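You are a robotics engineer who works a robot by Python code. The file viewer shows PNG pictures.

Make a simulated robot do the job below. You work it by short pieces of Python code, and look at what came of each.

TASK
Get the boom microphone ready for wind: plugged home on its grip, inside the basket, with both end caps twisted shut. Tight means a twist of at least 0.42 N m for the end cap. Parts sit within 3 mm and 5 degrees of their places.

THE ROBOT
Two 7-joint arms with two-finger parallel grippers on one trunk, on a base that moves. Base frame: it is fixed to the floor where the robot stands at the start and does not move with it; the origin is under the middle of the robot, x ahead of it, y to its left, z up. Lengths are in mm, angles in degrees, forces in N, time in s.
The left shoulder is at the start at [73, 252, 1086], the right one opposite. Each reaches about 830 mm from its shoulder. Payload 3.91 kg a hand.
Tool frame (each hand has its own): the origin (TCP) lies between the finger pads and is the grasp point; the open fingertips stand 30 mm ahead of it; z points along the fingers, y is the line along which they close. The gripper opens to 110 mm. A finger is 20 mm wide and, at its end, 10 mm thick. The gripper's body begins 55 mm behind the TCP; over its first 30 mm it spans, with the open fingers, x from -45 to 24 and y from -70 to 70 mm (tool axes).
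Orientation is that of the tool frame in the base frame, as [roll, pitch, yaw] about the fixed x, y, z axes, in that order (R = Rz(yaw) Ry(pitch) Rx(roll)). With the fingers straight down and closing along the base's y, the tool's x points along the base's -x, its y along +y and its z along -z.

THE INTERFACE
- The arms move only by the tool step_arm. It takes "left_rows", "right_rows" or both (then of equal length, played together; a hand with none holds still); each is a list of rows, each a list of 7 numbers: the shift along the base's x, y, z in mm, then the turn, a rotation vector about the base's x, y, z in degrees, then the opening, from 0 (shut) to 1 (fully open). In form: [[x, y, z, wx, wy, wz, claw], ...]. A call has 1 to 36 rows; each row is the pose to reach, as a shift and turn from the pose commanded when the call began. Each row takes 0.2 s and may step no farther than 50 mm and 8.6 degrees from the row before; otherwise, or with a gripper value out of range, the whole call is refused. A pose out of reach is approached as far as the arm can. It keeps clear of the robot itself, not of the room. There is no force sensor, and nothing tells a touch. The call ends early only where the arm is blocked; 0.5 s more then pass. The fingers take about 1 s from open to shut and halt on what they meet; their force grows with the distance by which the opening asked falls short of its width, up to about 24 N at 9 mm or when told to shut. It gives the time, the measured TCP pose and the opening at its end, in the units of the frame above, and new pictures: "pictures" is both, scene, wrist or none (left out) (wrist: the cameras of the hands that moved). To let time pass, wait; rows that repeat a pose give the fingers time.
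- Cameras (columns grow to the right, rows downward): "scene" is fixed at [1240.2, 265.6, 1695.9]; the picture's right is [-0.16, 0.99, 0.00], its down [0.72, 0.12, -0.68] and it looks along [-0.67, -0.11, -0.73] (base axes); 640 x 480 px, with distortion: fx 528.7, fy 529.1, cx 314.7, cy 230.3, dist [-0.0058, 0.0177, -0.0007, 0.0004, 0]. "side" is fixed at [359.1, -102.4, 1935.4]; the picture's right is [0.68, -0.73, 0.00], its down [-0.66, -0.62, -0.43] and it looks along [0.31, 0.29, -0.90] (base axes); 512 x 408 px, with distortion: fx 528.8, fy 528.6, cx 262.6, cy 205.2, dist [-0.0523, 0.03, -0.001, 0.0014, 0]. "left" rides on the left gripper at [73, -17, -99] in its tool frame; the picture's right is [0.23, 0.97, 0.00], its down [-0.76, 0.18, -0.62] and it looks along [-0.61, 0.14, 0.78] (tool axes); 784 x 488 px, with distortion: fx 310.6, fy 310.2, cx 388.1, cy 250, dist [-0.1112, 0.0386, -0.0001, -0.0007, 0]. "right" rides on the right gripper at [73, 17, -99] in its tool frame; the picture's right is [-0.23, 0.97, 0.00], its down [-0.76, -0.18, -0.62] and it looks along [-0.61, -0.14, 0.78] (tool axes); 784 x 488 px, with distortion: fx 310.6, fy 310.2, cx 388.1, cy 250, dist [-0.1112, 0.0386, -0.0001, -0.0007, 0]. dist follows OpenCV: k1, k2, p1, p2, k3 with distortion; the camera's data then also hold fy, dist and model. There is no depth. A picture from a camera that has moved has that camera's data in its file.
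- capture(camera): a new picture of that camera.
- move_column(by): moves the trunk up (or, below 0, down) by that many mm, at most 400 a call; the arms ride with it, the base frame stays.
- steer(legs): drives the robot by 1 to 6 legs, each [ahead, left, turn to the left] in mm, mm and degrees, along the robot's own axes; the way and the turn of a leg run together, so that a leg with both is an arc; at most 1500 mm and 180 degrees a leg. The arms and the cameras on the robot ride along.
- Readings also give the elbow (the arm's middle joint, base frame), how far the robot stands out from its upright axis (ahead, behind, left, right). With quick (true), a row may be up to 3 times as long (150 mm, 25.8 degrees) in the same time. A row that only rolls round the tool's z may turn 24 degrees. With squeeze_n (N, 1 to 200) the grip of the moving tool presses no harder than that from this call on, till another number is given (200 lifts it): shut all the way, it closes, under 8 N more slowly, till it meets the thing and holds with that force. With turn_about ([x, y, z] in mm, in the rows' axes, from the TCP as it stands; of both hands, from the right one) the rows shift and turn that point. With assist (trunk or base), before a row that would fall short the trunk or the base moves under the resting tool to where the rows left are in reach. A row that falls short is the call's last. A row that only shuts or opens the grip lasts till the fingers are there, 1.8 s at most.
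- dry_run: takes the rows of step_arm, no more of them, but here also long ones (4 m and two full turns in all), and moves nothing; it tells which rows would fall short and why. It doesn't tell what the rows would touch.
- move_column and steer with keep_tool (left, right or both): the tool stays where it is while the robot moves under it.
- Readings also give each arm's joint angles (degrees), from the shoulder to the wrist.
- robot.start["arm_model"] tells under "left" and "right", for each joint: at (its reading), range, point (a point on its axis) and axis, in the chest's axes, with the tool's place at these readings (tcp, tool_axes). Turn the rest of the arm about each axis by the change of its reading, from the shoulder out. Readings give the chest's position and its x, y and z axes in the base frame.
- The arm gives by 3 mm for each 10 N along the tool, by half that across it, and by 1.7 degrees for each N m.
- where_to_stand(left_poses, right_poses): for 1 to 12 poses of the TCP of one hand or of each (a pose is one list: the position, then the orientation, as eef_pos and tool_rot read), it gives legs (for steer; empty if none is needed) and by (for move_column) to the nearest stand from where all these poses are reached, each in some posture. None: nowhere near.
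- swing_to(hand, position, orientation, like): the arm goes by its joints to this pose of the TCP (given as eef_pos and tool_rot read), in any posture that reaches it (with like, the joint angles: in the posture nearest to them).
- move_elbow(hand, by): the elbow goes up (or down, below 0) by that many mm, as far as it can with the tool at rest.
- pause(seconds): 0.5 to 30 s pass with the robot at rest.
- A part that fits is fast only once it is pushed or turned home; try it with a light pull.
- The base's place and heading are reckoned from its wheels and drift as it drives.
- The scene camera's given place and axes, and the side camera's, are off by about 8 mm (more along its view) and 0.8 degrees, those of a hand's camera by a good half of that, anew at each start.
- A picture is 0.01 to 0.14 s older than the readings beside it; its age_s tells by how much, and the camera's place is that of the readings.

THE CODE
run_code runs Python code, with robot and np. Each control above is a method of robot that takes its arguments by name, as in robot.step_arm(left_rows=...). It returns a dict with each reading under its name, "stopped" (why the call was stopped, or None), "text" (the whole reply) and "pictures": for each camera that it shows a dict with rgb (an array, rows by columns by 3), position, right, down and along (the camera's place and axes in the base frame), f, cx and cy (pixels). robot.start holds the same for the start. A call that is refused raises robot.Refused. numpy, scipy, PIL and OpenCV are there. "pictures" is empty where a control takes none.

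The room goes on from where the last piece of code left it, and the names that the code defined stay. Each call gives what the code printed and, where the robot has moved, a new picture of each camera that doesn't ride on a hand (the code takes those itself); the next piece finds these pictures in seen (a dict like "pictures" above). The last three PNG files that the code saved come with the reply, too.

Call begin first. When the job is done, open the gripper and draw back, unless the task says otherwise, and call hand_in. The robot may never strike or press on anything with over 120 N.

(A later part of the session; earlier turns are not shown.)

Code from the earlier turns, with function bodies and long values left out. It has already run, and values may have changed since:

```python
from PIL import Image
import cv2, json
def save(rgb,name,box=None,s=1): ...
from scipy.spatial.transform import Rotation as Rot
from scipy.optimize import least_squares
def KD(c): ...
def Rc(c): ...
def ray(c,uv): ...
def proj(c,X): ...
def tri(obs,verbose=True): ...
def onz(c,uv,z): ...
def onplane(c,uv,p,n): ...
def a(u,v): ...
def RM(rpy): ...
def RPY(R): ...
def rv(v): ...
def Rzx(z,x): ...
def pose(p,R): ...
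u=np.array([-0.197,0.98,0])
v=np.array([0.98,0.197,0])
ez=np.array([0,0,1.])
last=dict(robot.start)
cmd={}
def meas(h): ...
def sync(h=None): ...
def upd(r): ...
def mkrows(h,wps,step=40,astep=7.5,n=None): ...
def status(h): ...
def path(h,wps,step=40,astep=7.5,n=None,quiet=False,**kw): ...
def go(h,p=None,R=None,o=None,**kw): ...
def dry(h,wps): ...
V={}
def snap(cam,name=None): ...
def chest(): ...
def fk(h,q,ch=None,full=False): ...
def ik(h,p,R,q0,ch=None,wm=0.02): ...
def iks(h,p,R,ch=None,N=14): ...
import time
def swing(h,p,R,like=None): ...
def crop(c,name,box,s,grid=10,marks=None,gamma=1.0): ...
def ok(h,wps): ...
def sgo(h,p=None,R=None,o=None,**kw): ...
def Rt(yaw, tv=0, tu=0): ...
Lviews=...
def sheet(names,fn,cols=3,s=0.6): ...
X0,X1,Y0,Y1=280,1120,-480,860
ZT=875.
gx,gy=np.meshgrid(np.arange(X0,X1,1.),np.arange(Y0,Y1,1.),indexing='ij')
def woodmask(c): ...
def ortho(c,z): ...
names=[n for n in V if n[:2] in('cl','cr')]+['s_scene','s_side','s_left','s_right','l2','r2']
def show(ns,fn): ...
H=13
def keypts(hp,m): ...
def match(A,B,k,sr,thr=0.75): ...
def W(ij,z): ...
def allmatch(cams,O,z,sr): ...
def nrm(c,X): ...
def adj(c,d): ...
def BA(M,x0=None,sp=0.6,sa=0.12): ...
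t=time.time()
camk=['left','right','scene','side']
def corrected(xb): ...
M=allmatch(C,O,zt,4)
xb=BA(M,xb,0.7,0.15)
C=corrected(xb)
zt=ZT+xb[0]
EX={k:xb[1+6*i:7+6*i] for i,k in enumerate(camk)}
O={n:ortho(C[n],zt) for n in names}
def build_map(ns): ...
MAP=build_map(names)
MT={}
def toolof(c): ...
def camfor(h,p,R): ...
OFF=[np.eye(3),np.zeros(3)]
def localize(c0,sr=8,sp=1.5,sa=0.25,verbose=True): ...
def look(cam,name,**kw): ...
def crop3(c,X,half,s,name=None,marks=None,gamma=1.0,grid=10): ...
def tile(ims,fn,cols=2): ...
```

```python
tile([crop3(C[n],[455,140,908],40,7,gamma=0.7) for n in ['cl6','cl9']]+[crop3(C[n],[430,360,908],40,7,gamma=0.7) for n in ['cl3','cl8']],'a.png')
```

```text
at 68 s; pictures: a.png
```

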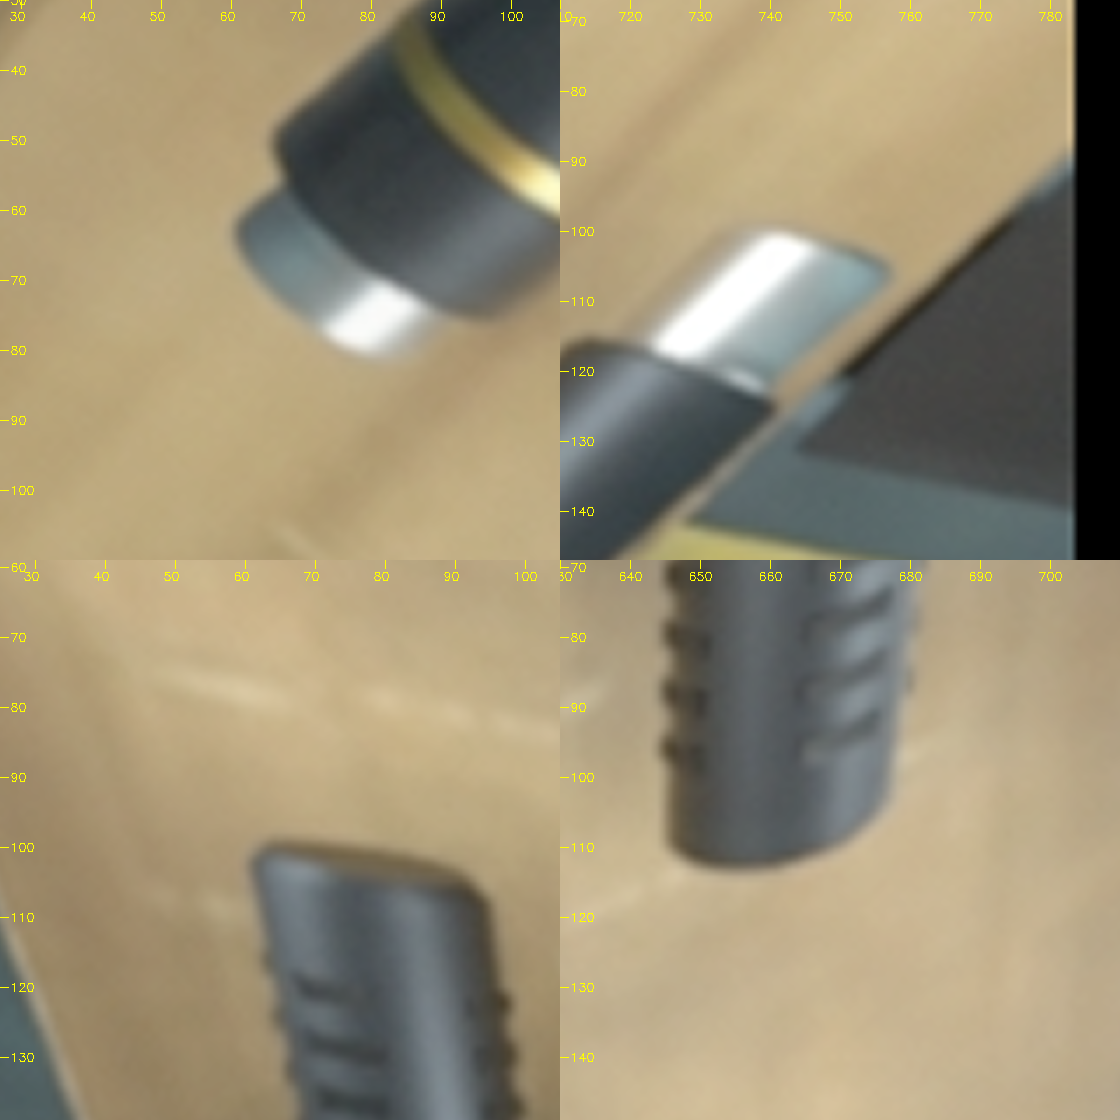

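```python
from scipy.ndimage import map_coordinates, gaussian_filter
def unit(x): x=np.array(x,float);return x/np.linalg.norm(x)
def circ(cn,ax,r,a0=0,a1=360,n=60,ref=ez):
    ax=unit(ax);e1=unit(ref-ax*(ref@ax)) if abs(ref@ax)<.95 else unit(np.cross(ax,[1,0,0]));e2=np.cross(ax,e1)
    t=np.radians(np.linspace(a0,a1,n));return np.array(cn)+r*(np.outer(np.cos(t),e1)+np.outer(np.sin(t),e2))
def sil(c,A,B,r,ts):
    A=np.array(A,float);B=np.array(B,float);ax=unit(B-A);w=c['position']-A;w=w-ax*(w@ax);d=np.linalg.norm(w);w/=d;n=np.cross(ax,w)
    ca=r/d;sa=np.sqrt(max(1-ca*ca,0))
    return [A+np.outer(ts,B-A)+r*(ca*w+s*sa*n) for s in(1,-1)]
def edge_at(c,uv,nv,sr,sign=0,thr=4):
    if 'f32' not in c: c['f32']=np.asarray(c['rgb']).astype(np.float32)
    ts=np.arange(-sr-1,sr+1.01,0.25);tv=np.array([-nv[1],nv[0]])
    if min(uv)<sr+3 or uv[0]>c['f32'].shape[1]-sr-4 or uv[1]>c['f32'].shape[0]-sr-4: return None
    pr=0
    for o in(-1,0,1):
        q=uv+np.outer(ts,nv)+o*tv
        pr=pr+np.stack([map_coordinates(c['f32'][...,k],[q[:,1],q[:,0]],order=1) for k in range(3)],1)/3
    g=gaussian_filter(pr,(2.5,0),order=(1,0),mode='nearest')*4
    s=np.linalg.norm(g,axis=1)/1.73 if sign==0 else (g@sign if not np.isscalar(sign) else sign*g.mean(1))
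    i=s[4:-4].argmax()+4
    if s[i]<thr or i==4 or i==len(ts)-5: return None
    dd=(s[i-1]-s[i+1])/(2*(s[i-1]-2*s[i]+s[i+1])+1e-9)
    return uv+nv*(ts[i]+0.25*dd)
def handmask(c):
    # true where the open gripper's own body hides the view
    return None
def cyl_edges(c,A,B,r,ts,sr,sign=0,sides=(0,1),thr=4):
    out=[]
    S2=sil(c,A,B,r,ts);S3=sil(c,A,B,r,np.array(ts)+0.01);mid=proj(c,np.array(A)+np.outer(ts,np.array(B)-np.array(A)))
    for k in sides:
        Y=(S2[k]-c['position'])@Rc(c).T
        a_,b_=proj(c,S2[k]),proj(c,S3[k])
        for i in range(len(ts)):
            if Y[i,2]<10 or np.hypot(*Y[i,:2])>1.9*Y[i,2]: continue
            t_=unit(b_[i]-a_[i]);nv=np.array([-t_[1],t_[0]]);nv*=np.sign(nv@(a_[i]-mid[i]))
            e=edge_at(c,a_[i],nv,sr,sign,thr)
            if e is not None: out.append(e)
    return out
def rays(c,uvs):
    K,D=KD(c);p=cv2.undistortPointsIter(np.array(uvs,float).reshape(-1,1,2),K,D,None,None,(3,100,1e-9))[:,0]
    d=np.c_[p,np.ones(len(p))]@Rc(c);return d/np.linalg.norm(d,axis=1,keepdims=True)
def fitcyl(views,A,B,r,srs=(6,3,2),sign=0,fixr=False,level=False,thr=4):
    A=np.array(A,float);B=np.array(B,float)
    for sr in srs:
        ax=unit(B-A);e1=unit(np.cross(ez,ax)) if abs(ax[2])<.9 else unit(np.cross([1,0,0],ax));e2=np.cross(ax,e1);obs=[]
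        for vw in views:
            c,ts=vw[0],vw[1];sides=vw[2] if len(vw)>2 else (0,1)
            e=cyl_edges(c,A,B,r,ts,sr,sign,sides,thr)
            if e: obs.append((c,rays(c,e)))
        def mk(x): return A+x[0]*e1+x[1]*e2,B+x[2]*e1+x[3]*e2,r+x[4]
        def f(x):
            A2,B2,r2=mk(x);res=[]
            for c,d in obs:
                n=np.cross(d,B2-A2);n/=np.linalg.norm(n,axis=1,keepdims=True)
                res.append((np.abs(n@(A2-c['position']))-r2)*c['f']/np.linalg.norm((A2+B2)/2-c['position']))
            f.res=res
            return np.r_[np.concatenate(res),x[:4]*0.05,x[4]*(100 if fixr else .05),(A2[2]-B2[2])*(10 if level else 0)]
        s=least_squares(f,np.zeros(5),loss='cauchy',f_scale=0.5);f(s.x);A,B,r=mk(s.x)
    print('cyl',A,B,'r %.2f'%r,'dir',np.round(unit(B-A),4).tolist(),[(len(x),round(float(np.median(np.abs(x))),2)) for x in f.res])
    return A,B,r
def cylmarks(c,A,B,r):
    ax=np.array(B)-np.array(A)
    return sil(c,A,B,r,np.linspace(0,1,20))+[circ(A,ax,r),circ(B,ax,r)]
mA=tri([(C['cl6'],(72,70)),(C['cl9'],(746,103))]);mB=tri([(C['cl3'],(79,103)),(C['cl8'],(661,106))])
ts=np.linspace(0.08,0.98,30)
mA,mB,mr=fitcyl([(C[n],ts) for n in['cl1','cl3','cl6','cl8','cl9','s_left','cr6','s_right']],mA,mB,9.5,sign=1)
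md=unit(mB-mA)
tile([crop3(C[n],mA,40,7,gamma=0.7,marks=cylmarks(C[n],mA,mA+md*12,7.5)+cylmarks(C[n],mA+md*12,mB,mr)) for n in ['cl6','cl9']]+[crop3(C[n],mB,40,7,gamma=0.7,marks=cylmarks(C[n],mA,mB,mr)) for n in ['cl3','cl8']],'a.png')
```

```text
[455.   138.07 901.93] [array([0.2, 0. ]), array([ 0.3, -0. ])]
[433.25 358.58 900.87] [array([-0.8, -0.1]), array([-0.7,  0.1])]
cyl [456.03 138.17 902.53] [433.77 358.64 901.49] r 9.33 dir [-0.1005, 0.9949, -0.0047] [(19, 0.47), (40, 0.19), (13, 0.14), (12, 0.33), (44, 0.17), (51, 0.23), (32, 0.11), (45, 0.3)]
at 68 s; pictures: a.png
```

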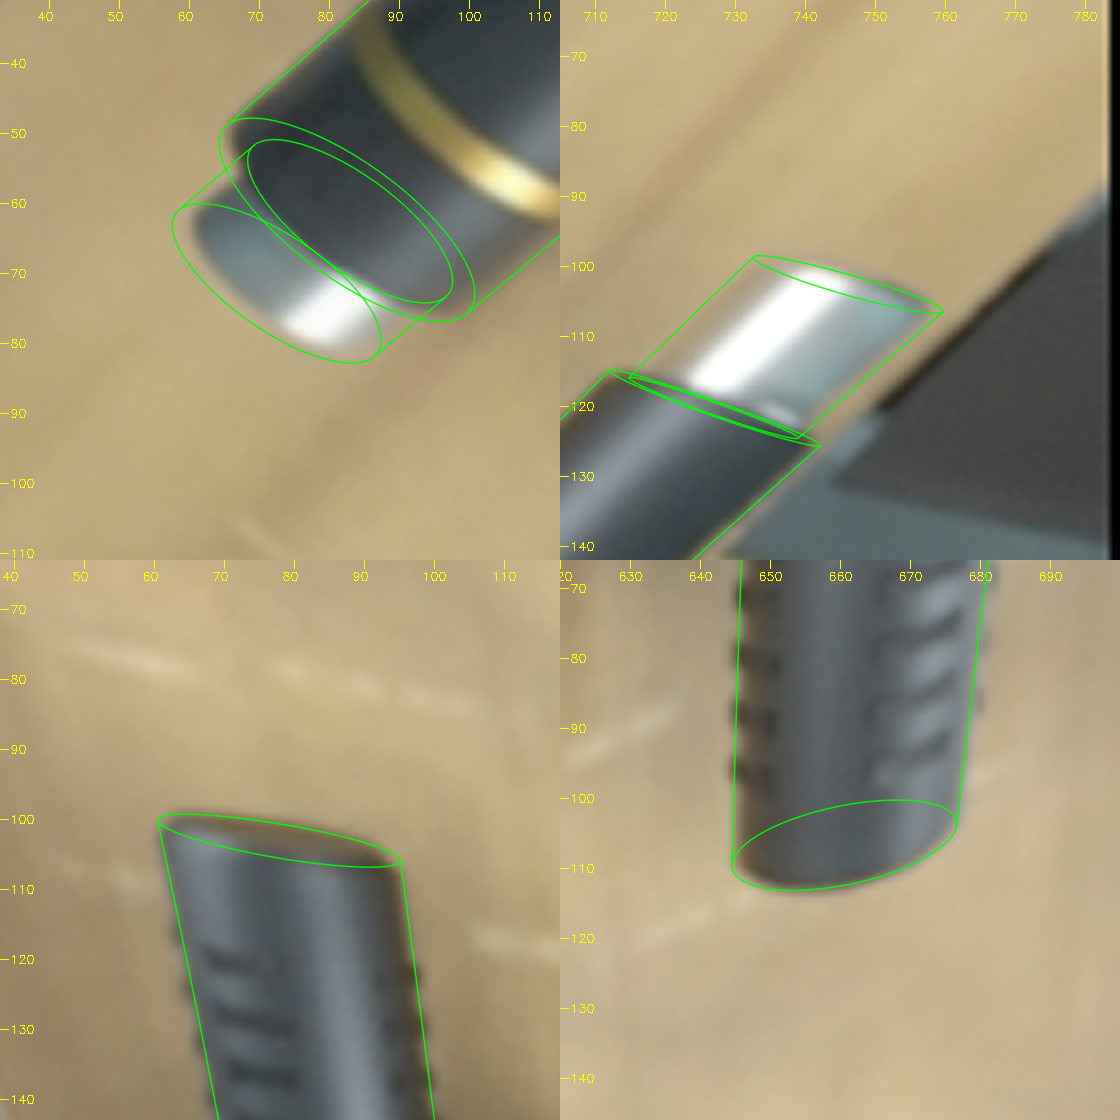

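```python
r2c=tri([(C['l2'],(327,187)),(C['r2'],(502,156))]);r1c=tri([(C['l2'],(295.5,201.5)),(C['r2'],(411,178))]);sk=tri([(C['l2'],(281.5,208)),(C['r2'],(346,199))])
print(unit(r2c-r1c),np.linalg.norm(r2c-r1c),np.linalg.norm(r2c-sk))
def ringmarks(cn,ax): return [circ(cn+ax*s,ax,r) for s in(-5,5) for r in(10.5,14.5)]
ax=unit(r2c-r1c)
mk=ringmarks(r2c,ax)+ringmarks(r1c,ax)+[circ(sk,ax,8)]
tile([crop3(C[n],r1c,(110,70),3,gamma=0.7,marks=mk,grid=20) for n in ['l2','r2','cr3','cr4','cl4','s_scene']],'a.png')
```

```text
[ 886.24  155.88 1056.58] [array([0.2, 0.8]), array([-0.1, -0.9])]
[ 899.23   73.02 1055.11] [array([-0.3, -1. ]), array([0.3, 1.4])]
[ 911.84   14.9  1054.16] [array([-0.1, -0.4]), array([0.1, 0.6])]
[-0.15  0.99  0.02] 83.88765534197591 143.30775584069494
at 68 s; pictures: a.png
```

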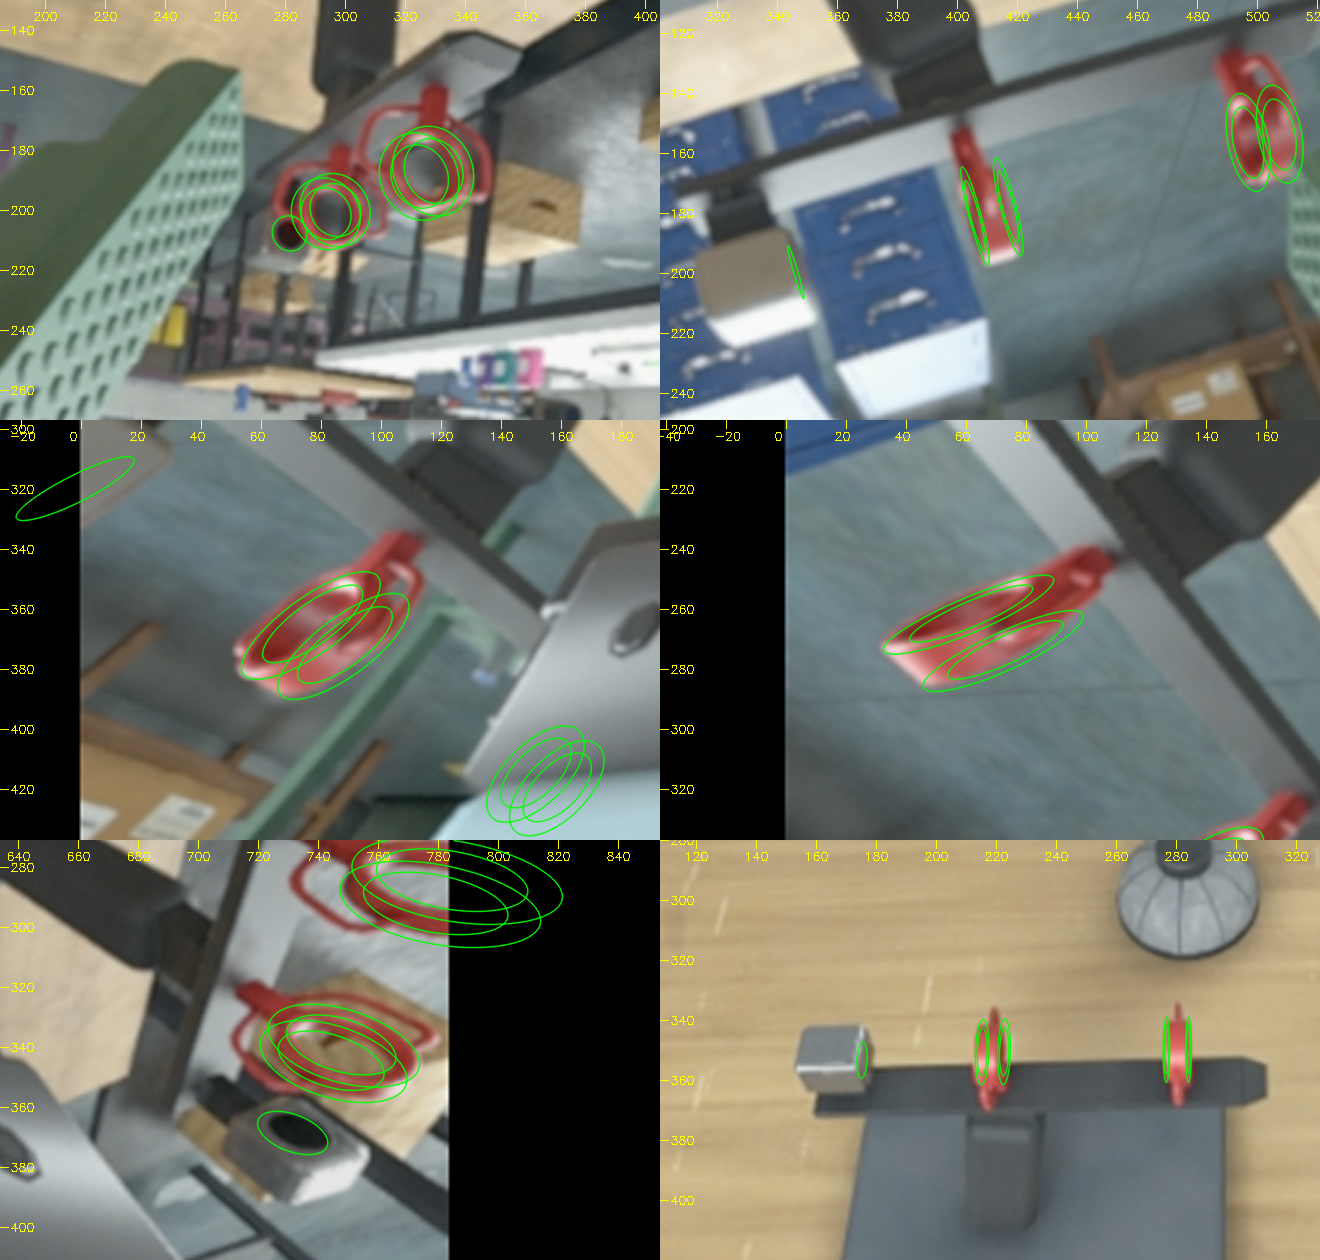

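```python
print(last['chest position'],last['chest axes'],last['trunk travel left (down, up)'])
sgo('right',[620,-150,1080],Rt(0,15))
r=robot.move_column(by=90);upd(r);sync();print(r['text'])
```

```text
[198.8, -40.1, 1120.1] [[0.8583, 0.1674, -0.485], [-0.1913, 0.9815, 0.0002], [0.4761, 0.0926, 0.8745]] [-369.0, 145.0]
right pos [ 620.6 -150.1 1077.9] err [ 0.6 -0.1 -2.1] roterr [ 0.1   0.01 -0.04] w 109.9 j [141.3, 47.2, -87.0, 121.6, 98.9, -94.5, 74.6]
clock: 71.5
left_eef_pos: [622.8, 500.2, 1208.9]
left_tool_rot: [169.5, 10.5, 145.4]
left_gripper_width: 110.0
left_joint angles: [106.5, 50.9, -50.6, 72.8, 71.1, -111.4, -30.0]
left_elbow: [316.3, 489.4, 1219.4]
right_eef_pos: [620.8, -149.0, 1168.3]
right_tool_rot: [179.8, 14.7, -168.6]
right_gripper_width: 109.9
right_joint angles: [108.0, 41.6, -62.8, 116.3, 87.2, -110.0, 71.3]
right_elbow: [535.5, -434.1, 1221.1]
trunk travel left (down, up): [-464.0, 50.0]
robot x, y, heading: [147.7, -51.1, 11.1]
stands out: [628.0, 280.0, 572.0, 528.0]
chest position: [168.8, -45.4, 1213.8]
chest axes: [[0.9314, 0.1815, -0.3154], [-0.1913, 0.9815, -0.0001], [0.3096, 0.0604, 0.9489]]
at 72 s; pictures: scene, side
```

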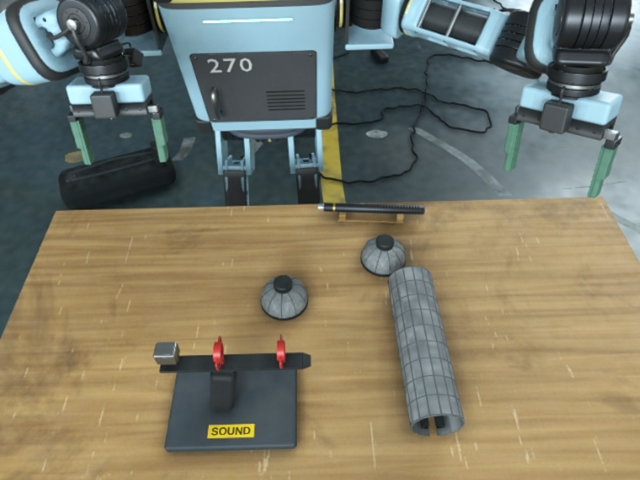

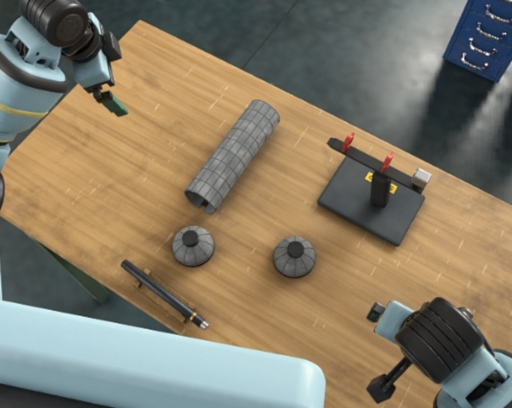

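```python
md=unit([md[0],md[1],0])
Rmic=Rzx(-ez,md)
gm=mA+md*146;gm[2]=902
print(gm);iks('left',gm+[0,0,17],Rmic,N=6)
sgo('left',[500,400,1100],Rmic)
sgo('left',gm+[0,0,110],Rmic)
c=look('left','m1');save(c['rgb'],'l.png',None,1.5)
tile([crop3(C[n],mA+md*175,60,5,gamma=0.8) for n in ['m1','cl1']],'a.png')
```

```text
[441.36 283.43 902.  ]
[ 86.  64. -84. 130.  73. -85. -29.] margin 14 elbow [ 242.  517. 1144.]
[  66.   61.  -61.  130. -111.   95.  147.] margin 14 elbow [ 229.  507. 1094.]
left pos [ 497.9  399.2 1099.9] err [-2.1 -0.8 -0.1] roterr [-0.18 -0.22  0.13] w 110.0 j [96.9, 67.3, -61.8, 110.3, 92.1, -107.9, -52.9]
left pos [ 436.9  283.7 1013.3] err [-4.46  0.27  1.3 ] roterr [-0.27 -0.33  0.24] w 110.0 j [88.2, 64.9, -68.3, 133.8, 86.0, -97.9, -28.0]
loc left n 15 res 0.07 shift [-1.8  -0.03 -0.44] [-0.04  0.02  0.01]
   tool [ 437.23  284.87 1012.84] -cmd [-4.13  1.43  0.84] [-0.13 -0.26  0.22]
at 75 s; pictures: scene, side, l.png, a.png
```

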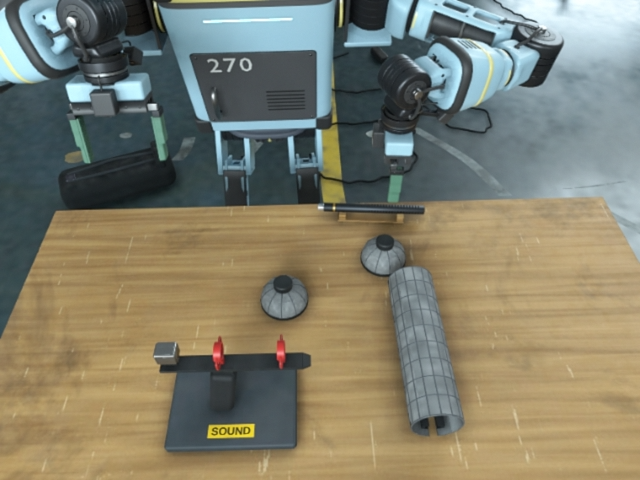

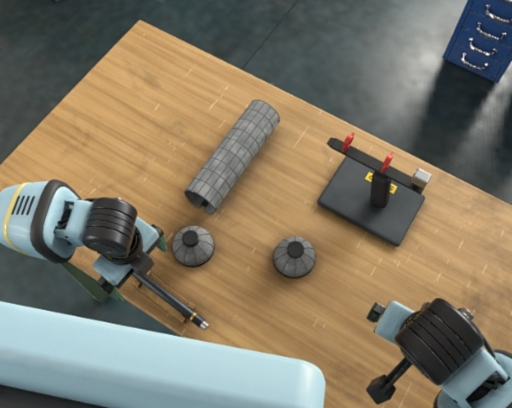

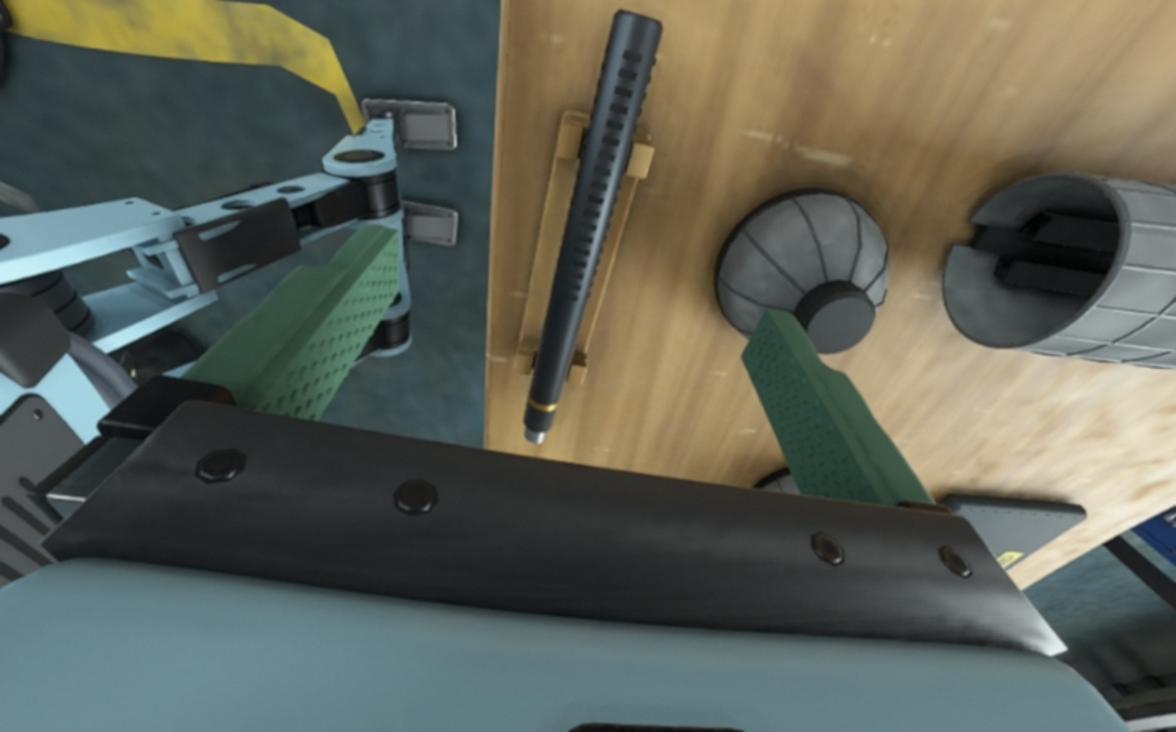

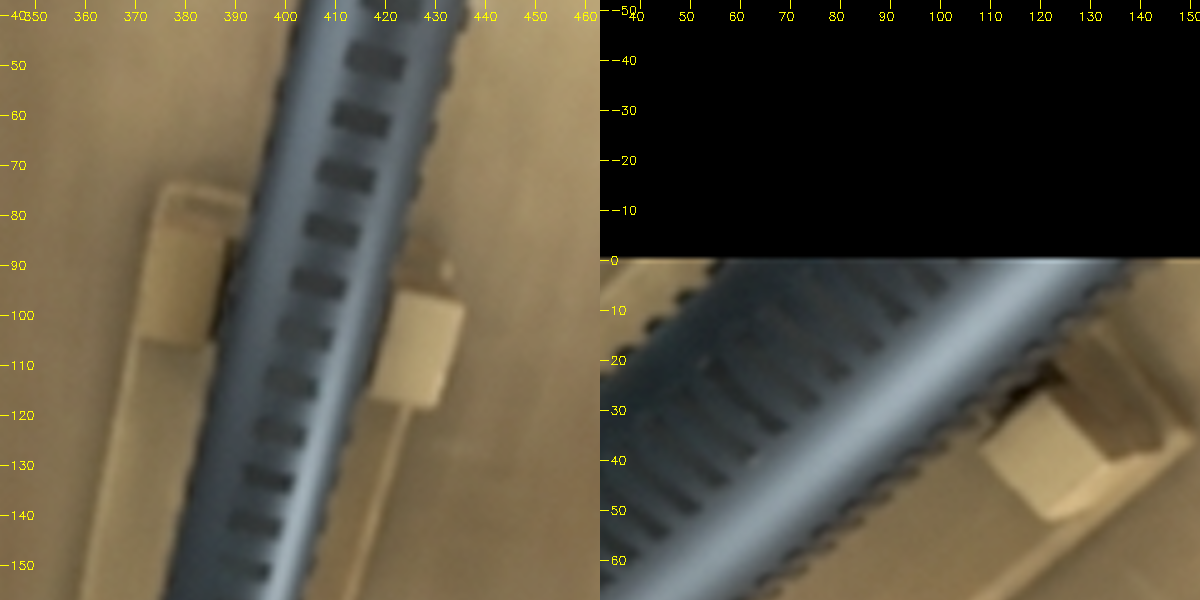

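```python
mn=np.cross(md,ez)
for o in [[(C['m1'],(435.5,98)),(C['cl1'],(134,41))],[(C['m1'],(430,119)),(C['cl1'],(123,52))],[(C['m1'],(432,91)),(C['cl1'],(149.5,35))]]:
    X=tri(o);print('  along',(X-mA)@md,'lat',(X-mA)@mn,'h',X[2]-zt)
ts=np.linspace(0.08,0.98,30)
mA,mB,mr=fitcyl([(C[n],ts) for n in['cl1','cl3','cl6','cl8','cl9','s_left','cr6','s_right','m1']],mA,mB,9.5,sign=1)
crop(C['m1'],'a.png',(620,100,784,250),7,gamma=0.5);
```

```text
[457.91 318.24 899.06] [array([0. , 0.1]), array([-0. , -0.1])]
  along 178.96391460412937 lat 19.95995262550161 h 20.308827038423033
[459.82 304.86 897.58] [array([-0.3, -0.4]), array([0.1, 0.6])]
  along 165.46173136587018 lat 20.52250326815376 h 18.828623469710237
[457.4  318.99 880.7 ] [array([-0.3, -0.5]), array([0.1, 0.6])]
  along 179.7615189718625 lat 19.524413358487134 h 1.9483009828921922
cyl [456.04 138.17 902.54] [434.1  358.67 902.01] r 9.38 dir [-0.099, 0.9951, -0.0024] [(19, 0.47), (41, 0.16), (13, 0.22), (12, 0.36), (44, 0.18), (51, 0.18), (32, 0.15), (45, 0.32), (51, 0.28)]
at 75 s; pictures: a.png
```

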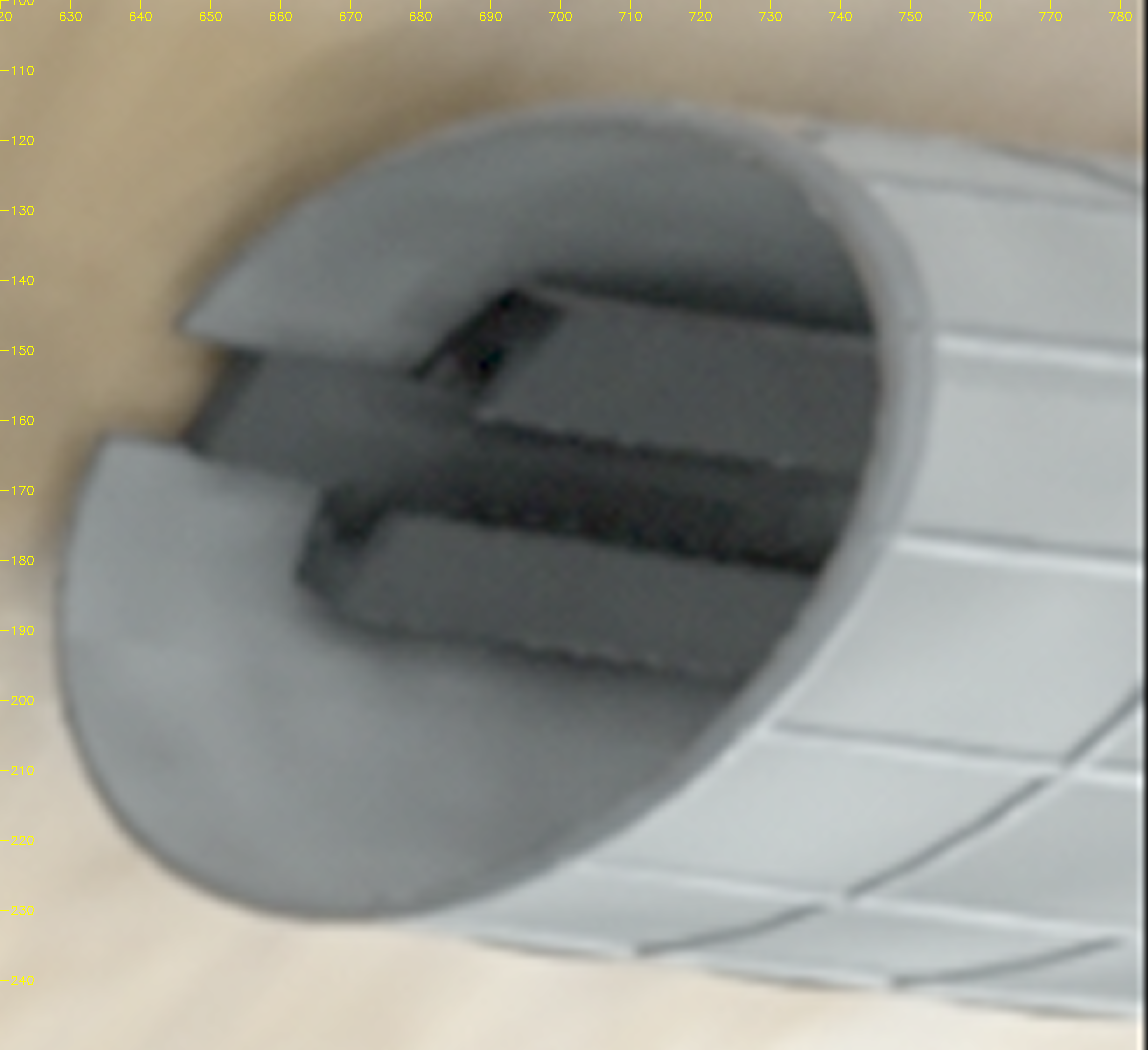

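```python
def fingermarks(p,R,w):
    out=[]
    for s in(1,-1):
        q=np.array([[10,s*w/2,-30],[10,s*w/2,30],[-10,s*w/2,30],[-10,s*w/2,-30]]);out.append(p+q@R.T)
        q=np.array([[10,s*w/2,30],[10,s*(w/2+10),30],[-10,s*(w/2+10),30],[-10,s*w/2,30]]);out.append(p+q@R.T)
    return out
md=unit([-0.099,0.9951,0]);Rmic=Rzx(-ez,md)
gm=mA+md*148;gm[2]=917
BIAS={'left':(np.zeros(3),np.eye(3)),'right':(np.zeros(3),np.eye(3))}
def rebase(h,c):
    # take the located tool pose as the commanded one (only when nothing is touched)
    cmd[h]=toolof(c)
rebase('left',C['m1'])
go('left',gm+[0,0,45],Rmic,0.5)
robot.pause(seconds=0.5)
c=look('left','m2')
p,R=toolof(c)
crop(c,'l.png',(200,0,620,340),3,20,marks=fingermarks(p,R,last['left_gripper_width'])+cylmarks(c,mA,mB,mr));
```

```text
left pos [440.9 284.9 960.9] err [-0.49 -0.55 -1.1 ] roterr [0.2  0.02 0.02] w 55.1 j [82.2, 64.0, -71.9, 131.6, 77.8, -93.3, -30.0]
loc left n 11 res 0.10 shift [-2.31  0.16 -0.38] [-0.02  0.03 -0.2 ]
   tool [441.37 285.7  960.94] -cmd [-0.02  0.25 -1.06] [ 0.21  0.09 -0.24]
at 76 s; pictures: scene, side, l.png
```

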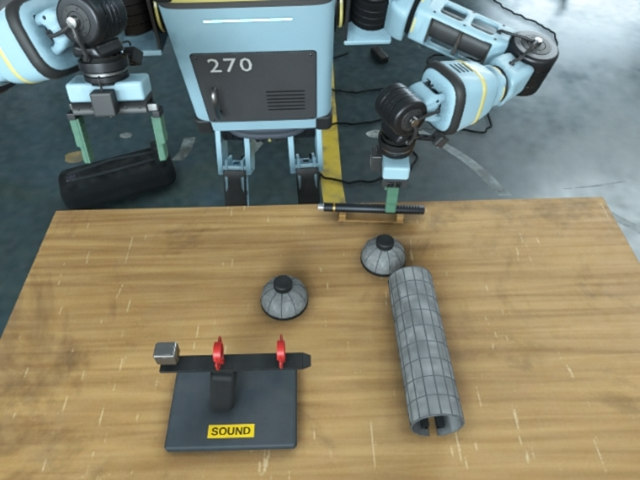

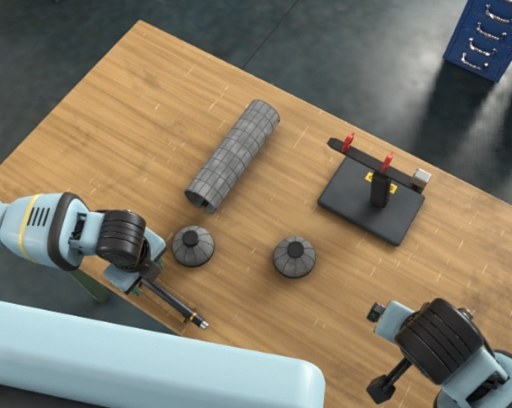

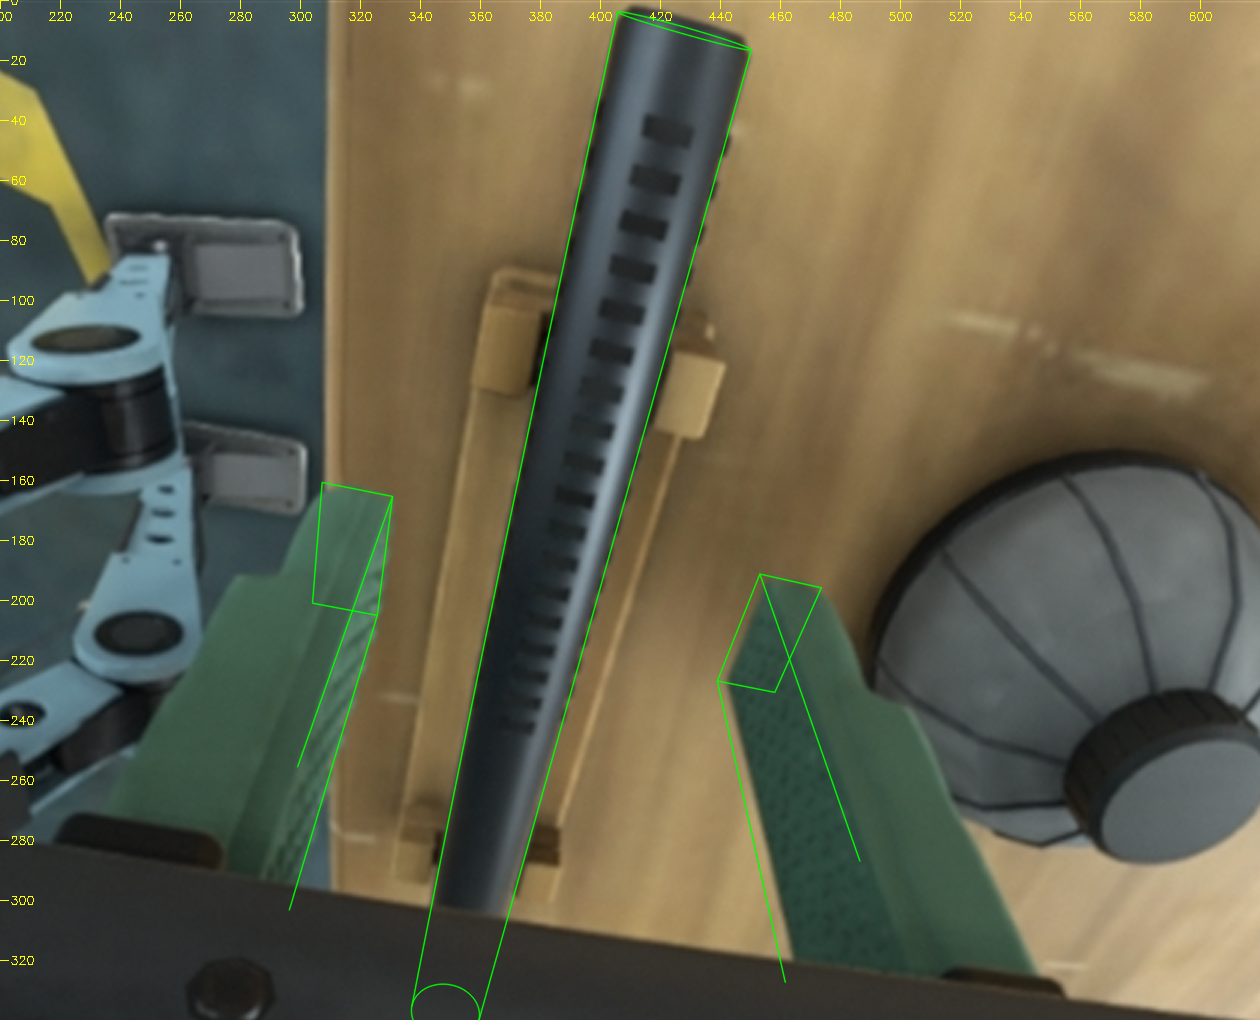

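```python
go('left',gm+[-0.3,0,1],Rmic,0.4,step=15)
go('left',o=0.2,n=1)
go('left',o=0.0,n=1)
robot.pause(seconds=0.5)
c=look('left','m3')
go('left',gm+[0,0,40],step=12)
robot.pause(seconds=0.5)
c=look('left','m4')
tile([C['m3']['rgb'],C['m4']['rgb']],'l.png',1)
```

```text
left pos [441.9 285.2 919.2] err [ 0.81 -0.25  1.2 ] roterr [ 0.19  0.12 -0.08] w 43.8 j [77.3, 63.4, -74.7, 129.5, 71.4, -88.9, -31.0]
left pos [442.  285.3 919.3] err [ 0.91 -0.15  1.3 ] roterr [0.19 0.12 0.02] w 21.8 j [77.3, 63.4, -74.7, 129.5, 71.4, -88.9, -31.0]
left pos [441.9 285.3 919.3] err [ 0.81 -0.15  1.3 ] roterr [0.19 0.12 0.02] w 18.1 j [77.3, 63.4, -74.7, 129.5, 71.4, -88.9, -31.0]
loc left n 9 res 0.13 shift [-2.05 -0.28 -1.19] [0.02 0.12 0.04]
   tool [441.19 285.84 918.42] -cmd [0.1  0.39 0.42] [ 0.24  0.28 -0.17]
left pos [442.8 283.9 957.8] err [ 1.41 -1.55  0.8 ] roterr [0.29 0.13 0.02] w 18.1 j [82.7, 63.8, -73.3, 131.3, 77.4, -92.7, -29.8]
loc left n 5 res 0.03 shift [-0.99  0.59 -0.46] [ 0.03  0.14 -0.05]
   tool [442.56 284.5  957.93] -cmd [ 1.17 -0.94  0.93] [ 0.29  0.18 -0.14]
at 81 s; pictures: scene, side, l.png
```

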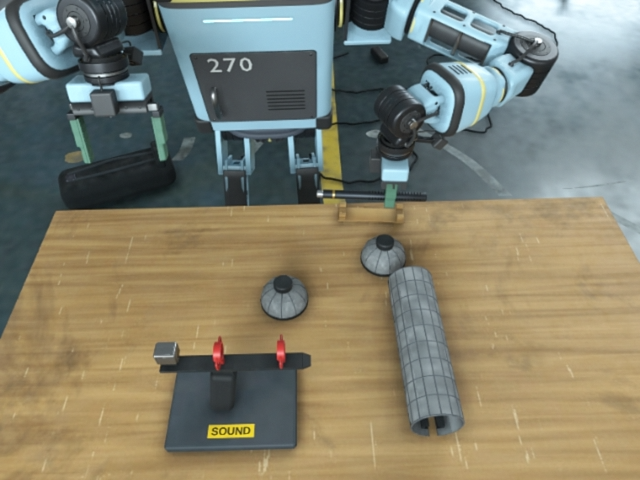

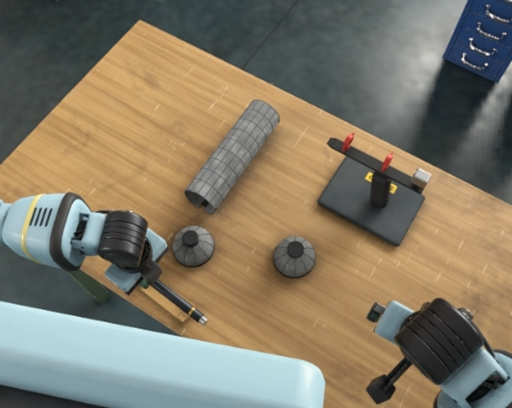

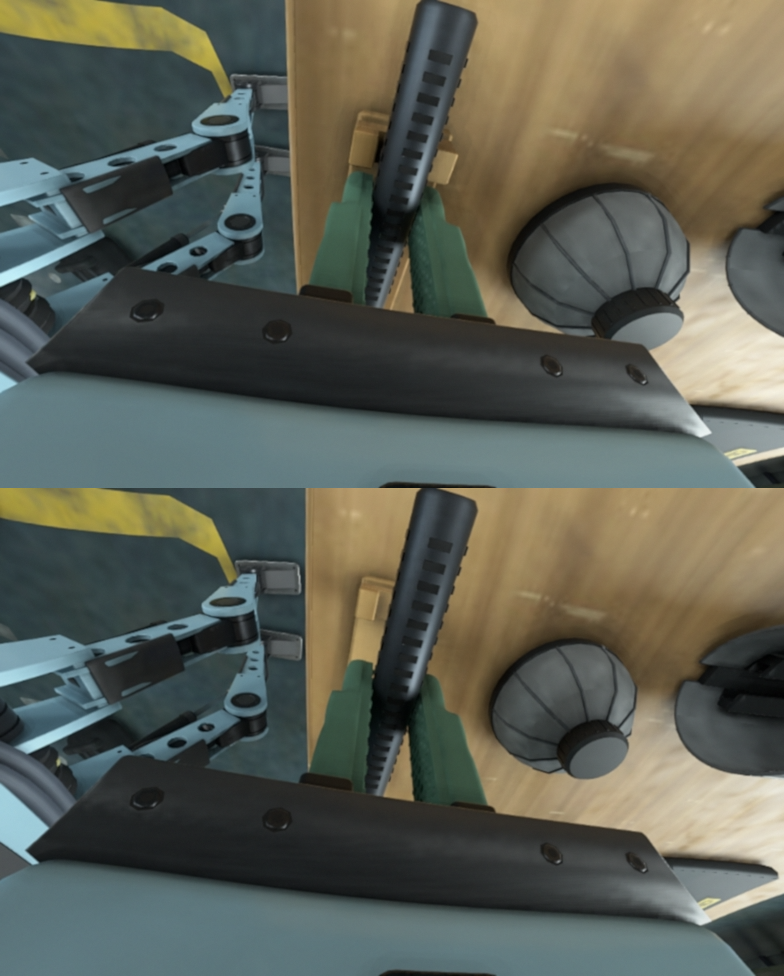

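```python
sc=localize(snap('scene'))
for o in [[(sc,(323,124)),(C['m1'],(35,238))],[(sc,(308,185)),(C['m1'],(160,163))]]:
    X=tri(o);print('v',X@v,'u',X@u)
e=onz(C['m1'],(330,120),zt);print('edge v',e@v)
e=onz(C['m1'],(324,280),zt);print('edge v',e@v)
sgo('left',[520,330,1060],Rmic)
sgo('left',[620,350,1120],Rzx(-ez,u))
crop(sc,'a.png',(170,30,400,220),5,20);
```

```text
loc scene n 55 res 0.07 shift [-0.25  0.17  0.05] [-0.04 -0.04 -0.  ]
[168.74 106.53 901.38] [array([0., 0.]), array([-0.2,  0. ])]
v 186.35188017271608 u 71.15475932776269
[132.31  57.03 654.72] [array([0.2, 0.3]), array([-0.6,  0.4])]
v 140.89818521367525 u 29.81951574997255
edge v 443.2167292509723
edge v 440.2670735132081
left pos [ 521.1  329.4 1061.9] err [ 1.1 -0.6  1.9] roterr [ 0.19  0.12 -0.08] w 18.1 j [95.0, 58.1, -65.5, 113.0, 88.5, -105.0, -42.3]
left pos [ 622.8  349.4 1120. ] err [ 2.8 -0.6  0. ] roterr [-0.06  0.29 -0.57] w 18.1 j [110.8, 45.0, -76.3, 84.4, 90.5, -105.8, -50.4]
at 83 s; pictures: scene, side, a.png
```

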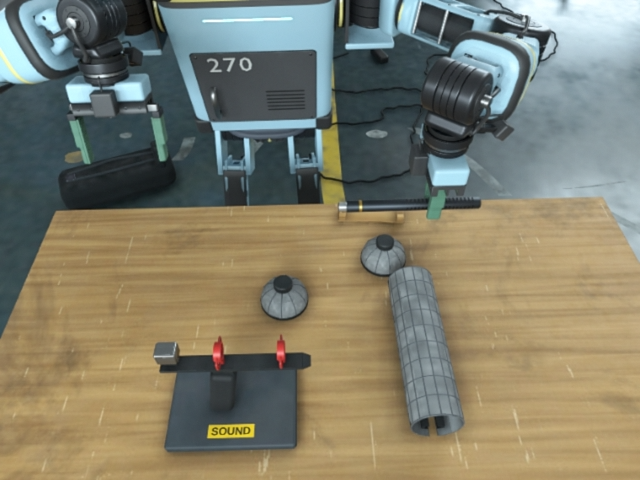

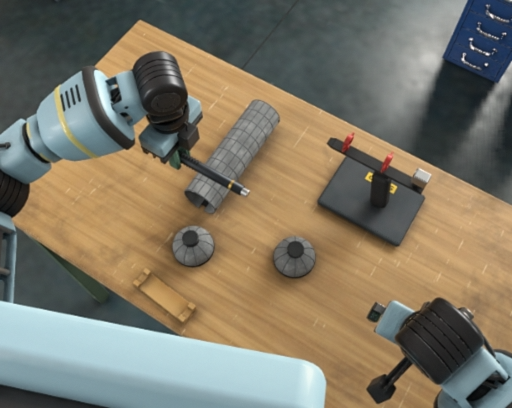

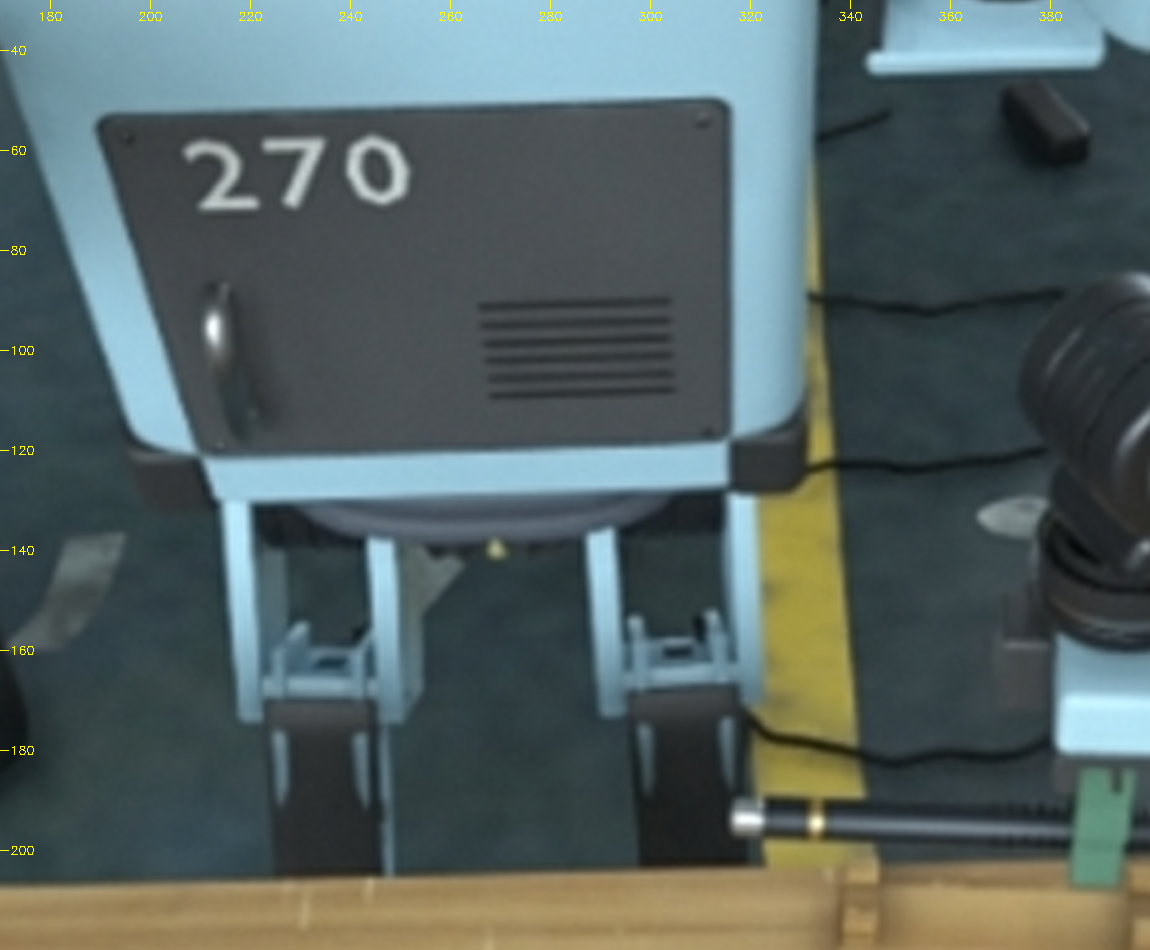

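```python
r=robot.steer(legs=[[175,0,0]]);upd(r);sync();print(r['stopped'],last['robot x, y, heading'],last['chest position'])
robot.pause(seconds=1)
c=look('left','n1',sr=14,sp=6,sa=1);c=look('right','n2',sr=14,sp=6,sa=1)
tile([C['n1']['rgb'],C['n2']['rgb']],'l.png',1)
```

```text
None [314.6, -16.9, 11.1] [334.9, -15.1, 1213.4]
loc left n 9 res 0.03 shift [ 1.88  0.95 -0.34] [0.03 0.02 0.02]
   tool [ 792.74  381.28 1120.8 ] -cmd [ 4.34  2.38 -0.3 ] [ 0.14  0.24 -0.  ]
loc right n 60 res 0.08 shift [ 0.15 -0.05 -0.49] [-0.03 -0.05  0.01]
   tool [ 789.37 -117.69 1169.78] -cmd [3.47 1.91 0.18] [0.03 0.14 0.02]
at 86 s; pictures: scene, side, l.png
```

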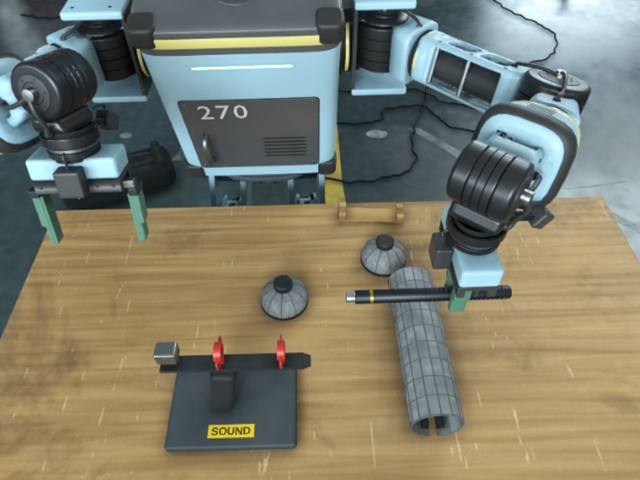

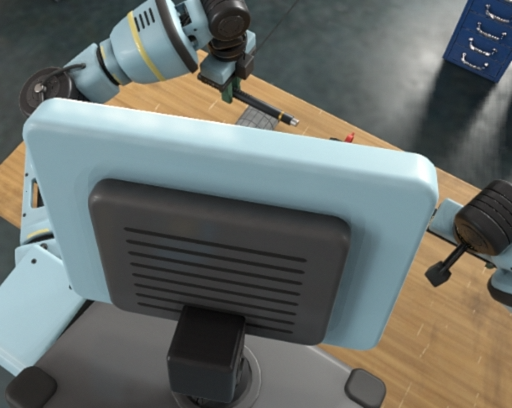

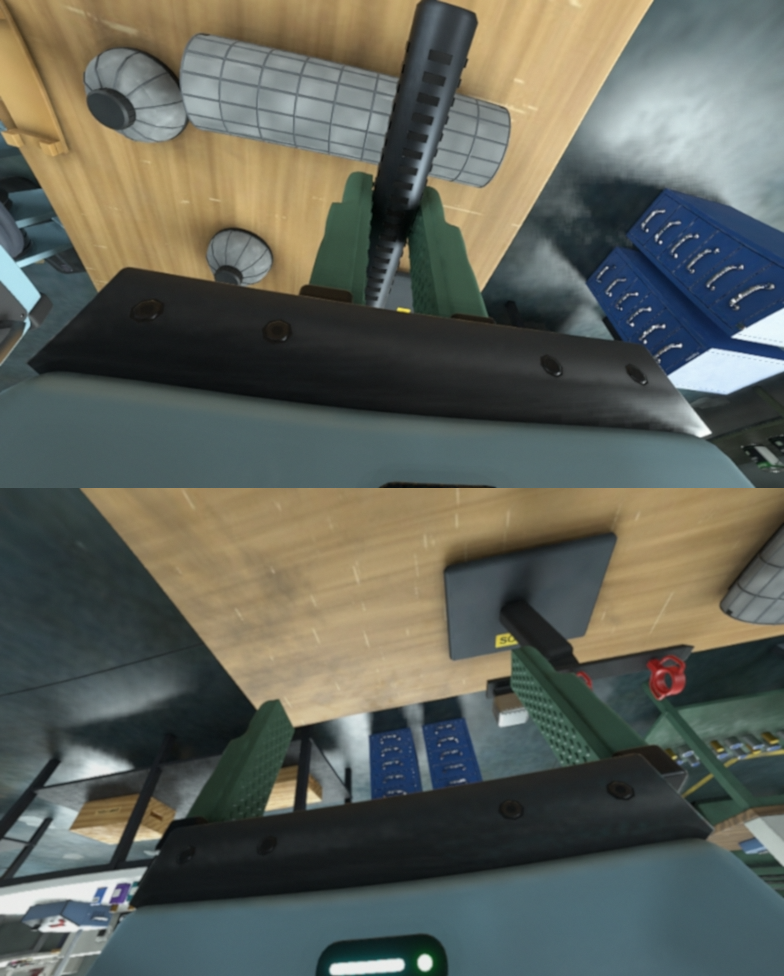

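```python
rebase('left',C['n1']);rebase('right',C['n2'])
def viewpose(h,campos,target,xhint,phi=22):
    d=unit(np.array(target,float)-campos);x=unit(np.array(xhint,float)-d*(np.array(xhint,float)@d))
    s,c_=np.sin(np.radians(phi)),np.cos(np.radians(phi))
    R=Rzx(d*c_+x*s,x);return np.array(campos,float)-R@MT[h][0],R
def handpts(p,R,w=110):
    pts=[[x,s*y,z] for x in(-10,10) for s in(1,-1) for y in(w/2,w/2+14) for z in(30,10,-10,-30,-50)]
    pts+=[[x,y,z] for x in(-45,0,24) for y in(-70,-35,0,35,70) for z in(-55,-85,-120)]
    pts+=[[x,y,z] for x in(50,95) for y in(-40,0,40) for z in(-85,-120)]
    return p+np.array(pts,float)@R.T
SO=np.array([886.2,155.9,1055.]);su=unit([-0.17,0.985,0]);sv=np.cross(su,ez)
def clear(p,R,w=110):
    Q=handpts(p,R,w)-SO;Q=np.c_[Q@su,Q@sv,Q[:,2]]
    boxes=[((-170,-25,-40),(45,25,18)),((-110,-18,-180),(-60,18,-30)),((-1000,-1000,-300),(1000,1000,-160))]
    return [round(float(np.linalg.norm(np.maximum(0,np.maximum(np.array(lo)-Q,Q-np.array(hi))),axis=1).min())) for lo,hi in boxes]
def SP(a_,b_,c_): return SO+su*a_+sv*b_+ez*c_
cands=[(SP(-200,-20,190),SP(-80,0,-20),-su,25),(SP(-120,-10,175),SP(-40,0,-20),-su,25),(SP(-320,-30,90),SP(-100,0,-10),-su-ez,32),(SP(-40,-170,90),SP(-40,0,-10),-sv-ez,32),(SP(30,-140,130),SP(-40,0,-10),-sv-ez,30),(SP(-60,-90,170),SP(-60,0,-10),-sv,25),(SP(-200,-150,80),SP(-80,0,-10),-sv-ez,32)]
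VP=[viewpose('right',*cc) for cc in cands]
for p,R in VP: print(p,R[:,2],clear(p,R),ok('right',[(p,R)]))
```

```text
[ 907.64   40.16 1152.07] [ 0.08  0.1  -0.99] [50, 98, 220] True
[ 902.53  107.49 1126.47] [ 0.06 -0.04 -1.  ] [29, 74, 198] True
[ 918.35  -45.79 1103.57] [ 0.03  0.56 -0.83] [29, 91, 172] True
[ 838.58   94.37 1089.93] [ 0.46  0.08 -0.89] [10, 46, 164] True
[ 840.88  124.39 1114.8 ] [ 0.27 -0.25 -0.93] [0, 83, 173] True
[ 885.85   82.23 1126.18] [ 0.03  0.   -1.  ] [23, 73, 201] True
[ 859.91    8.64 1084.64] [ 0.2   0.58 -0.79] [0, 60, 133] True
at 86 s; pictures: scene, side
```

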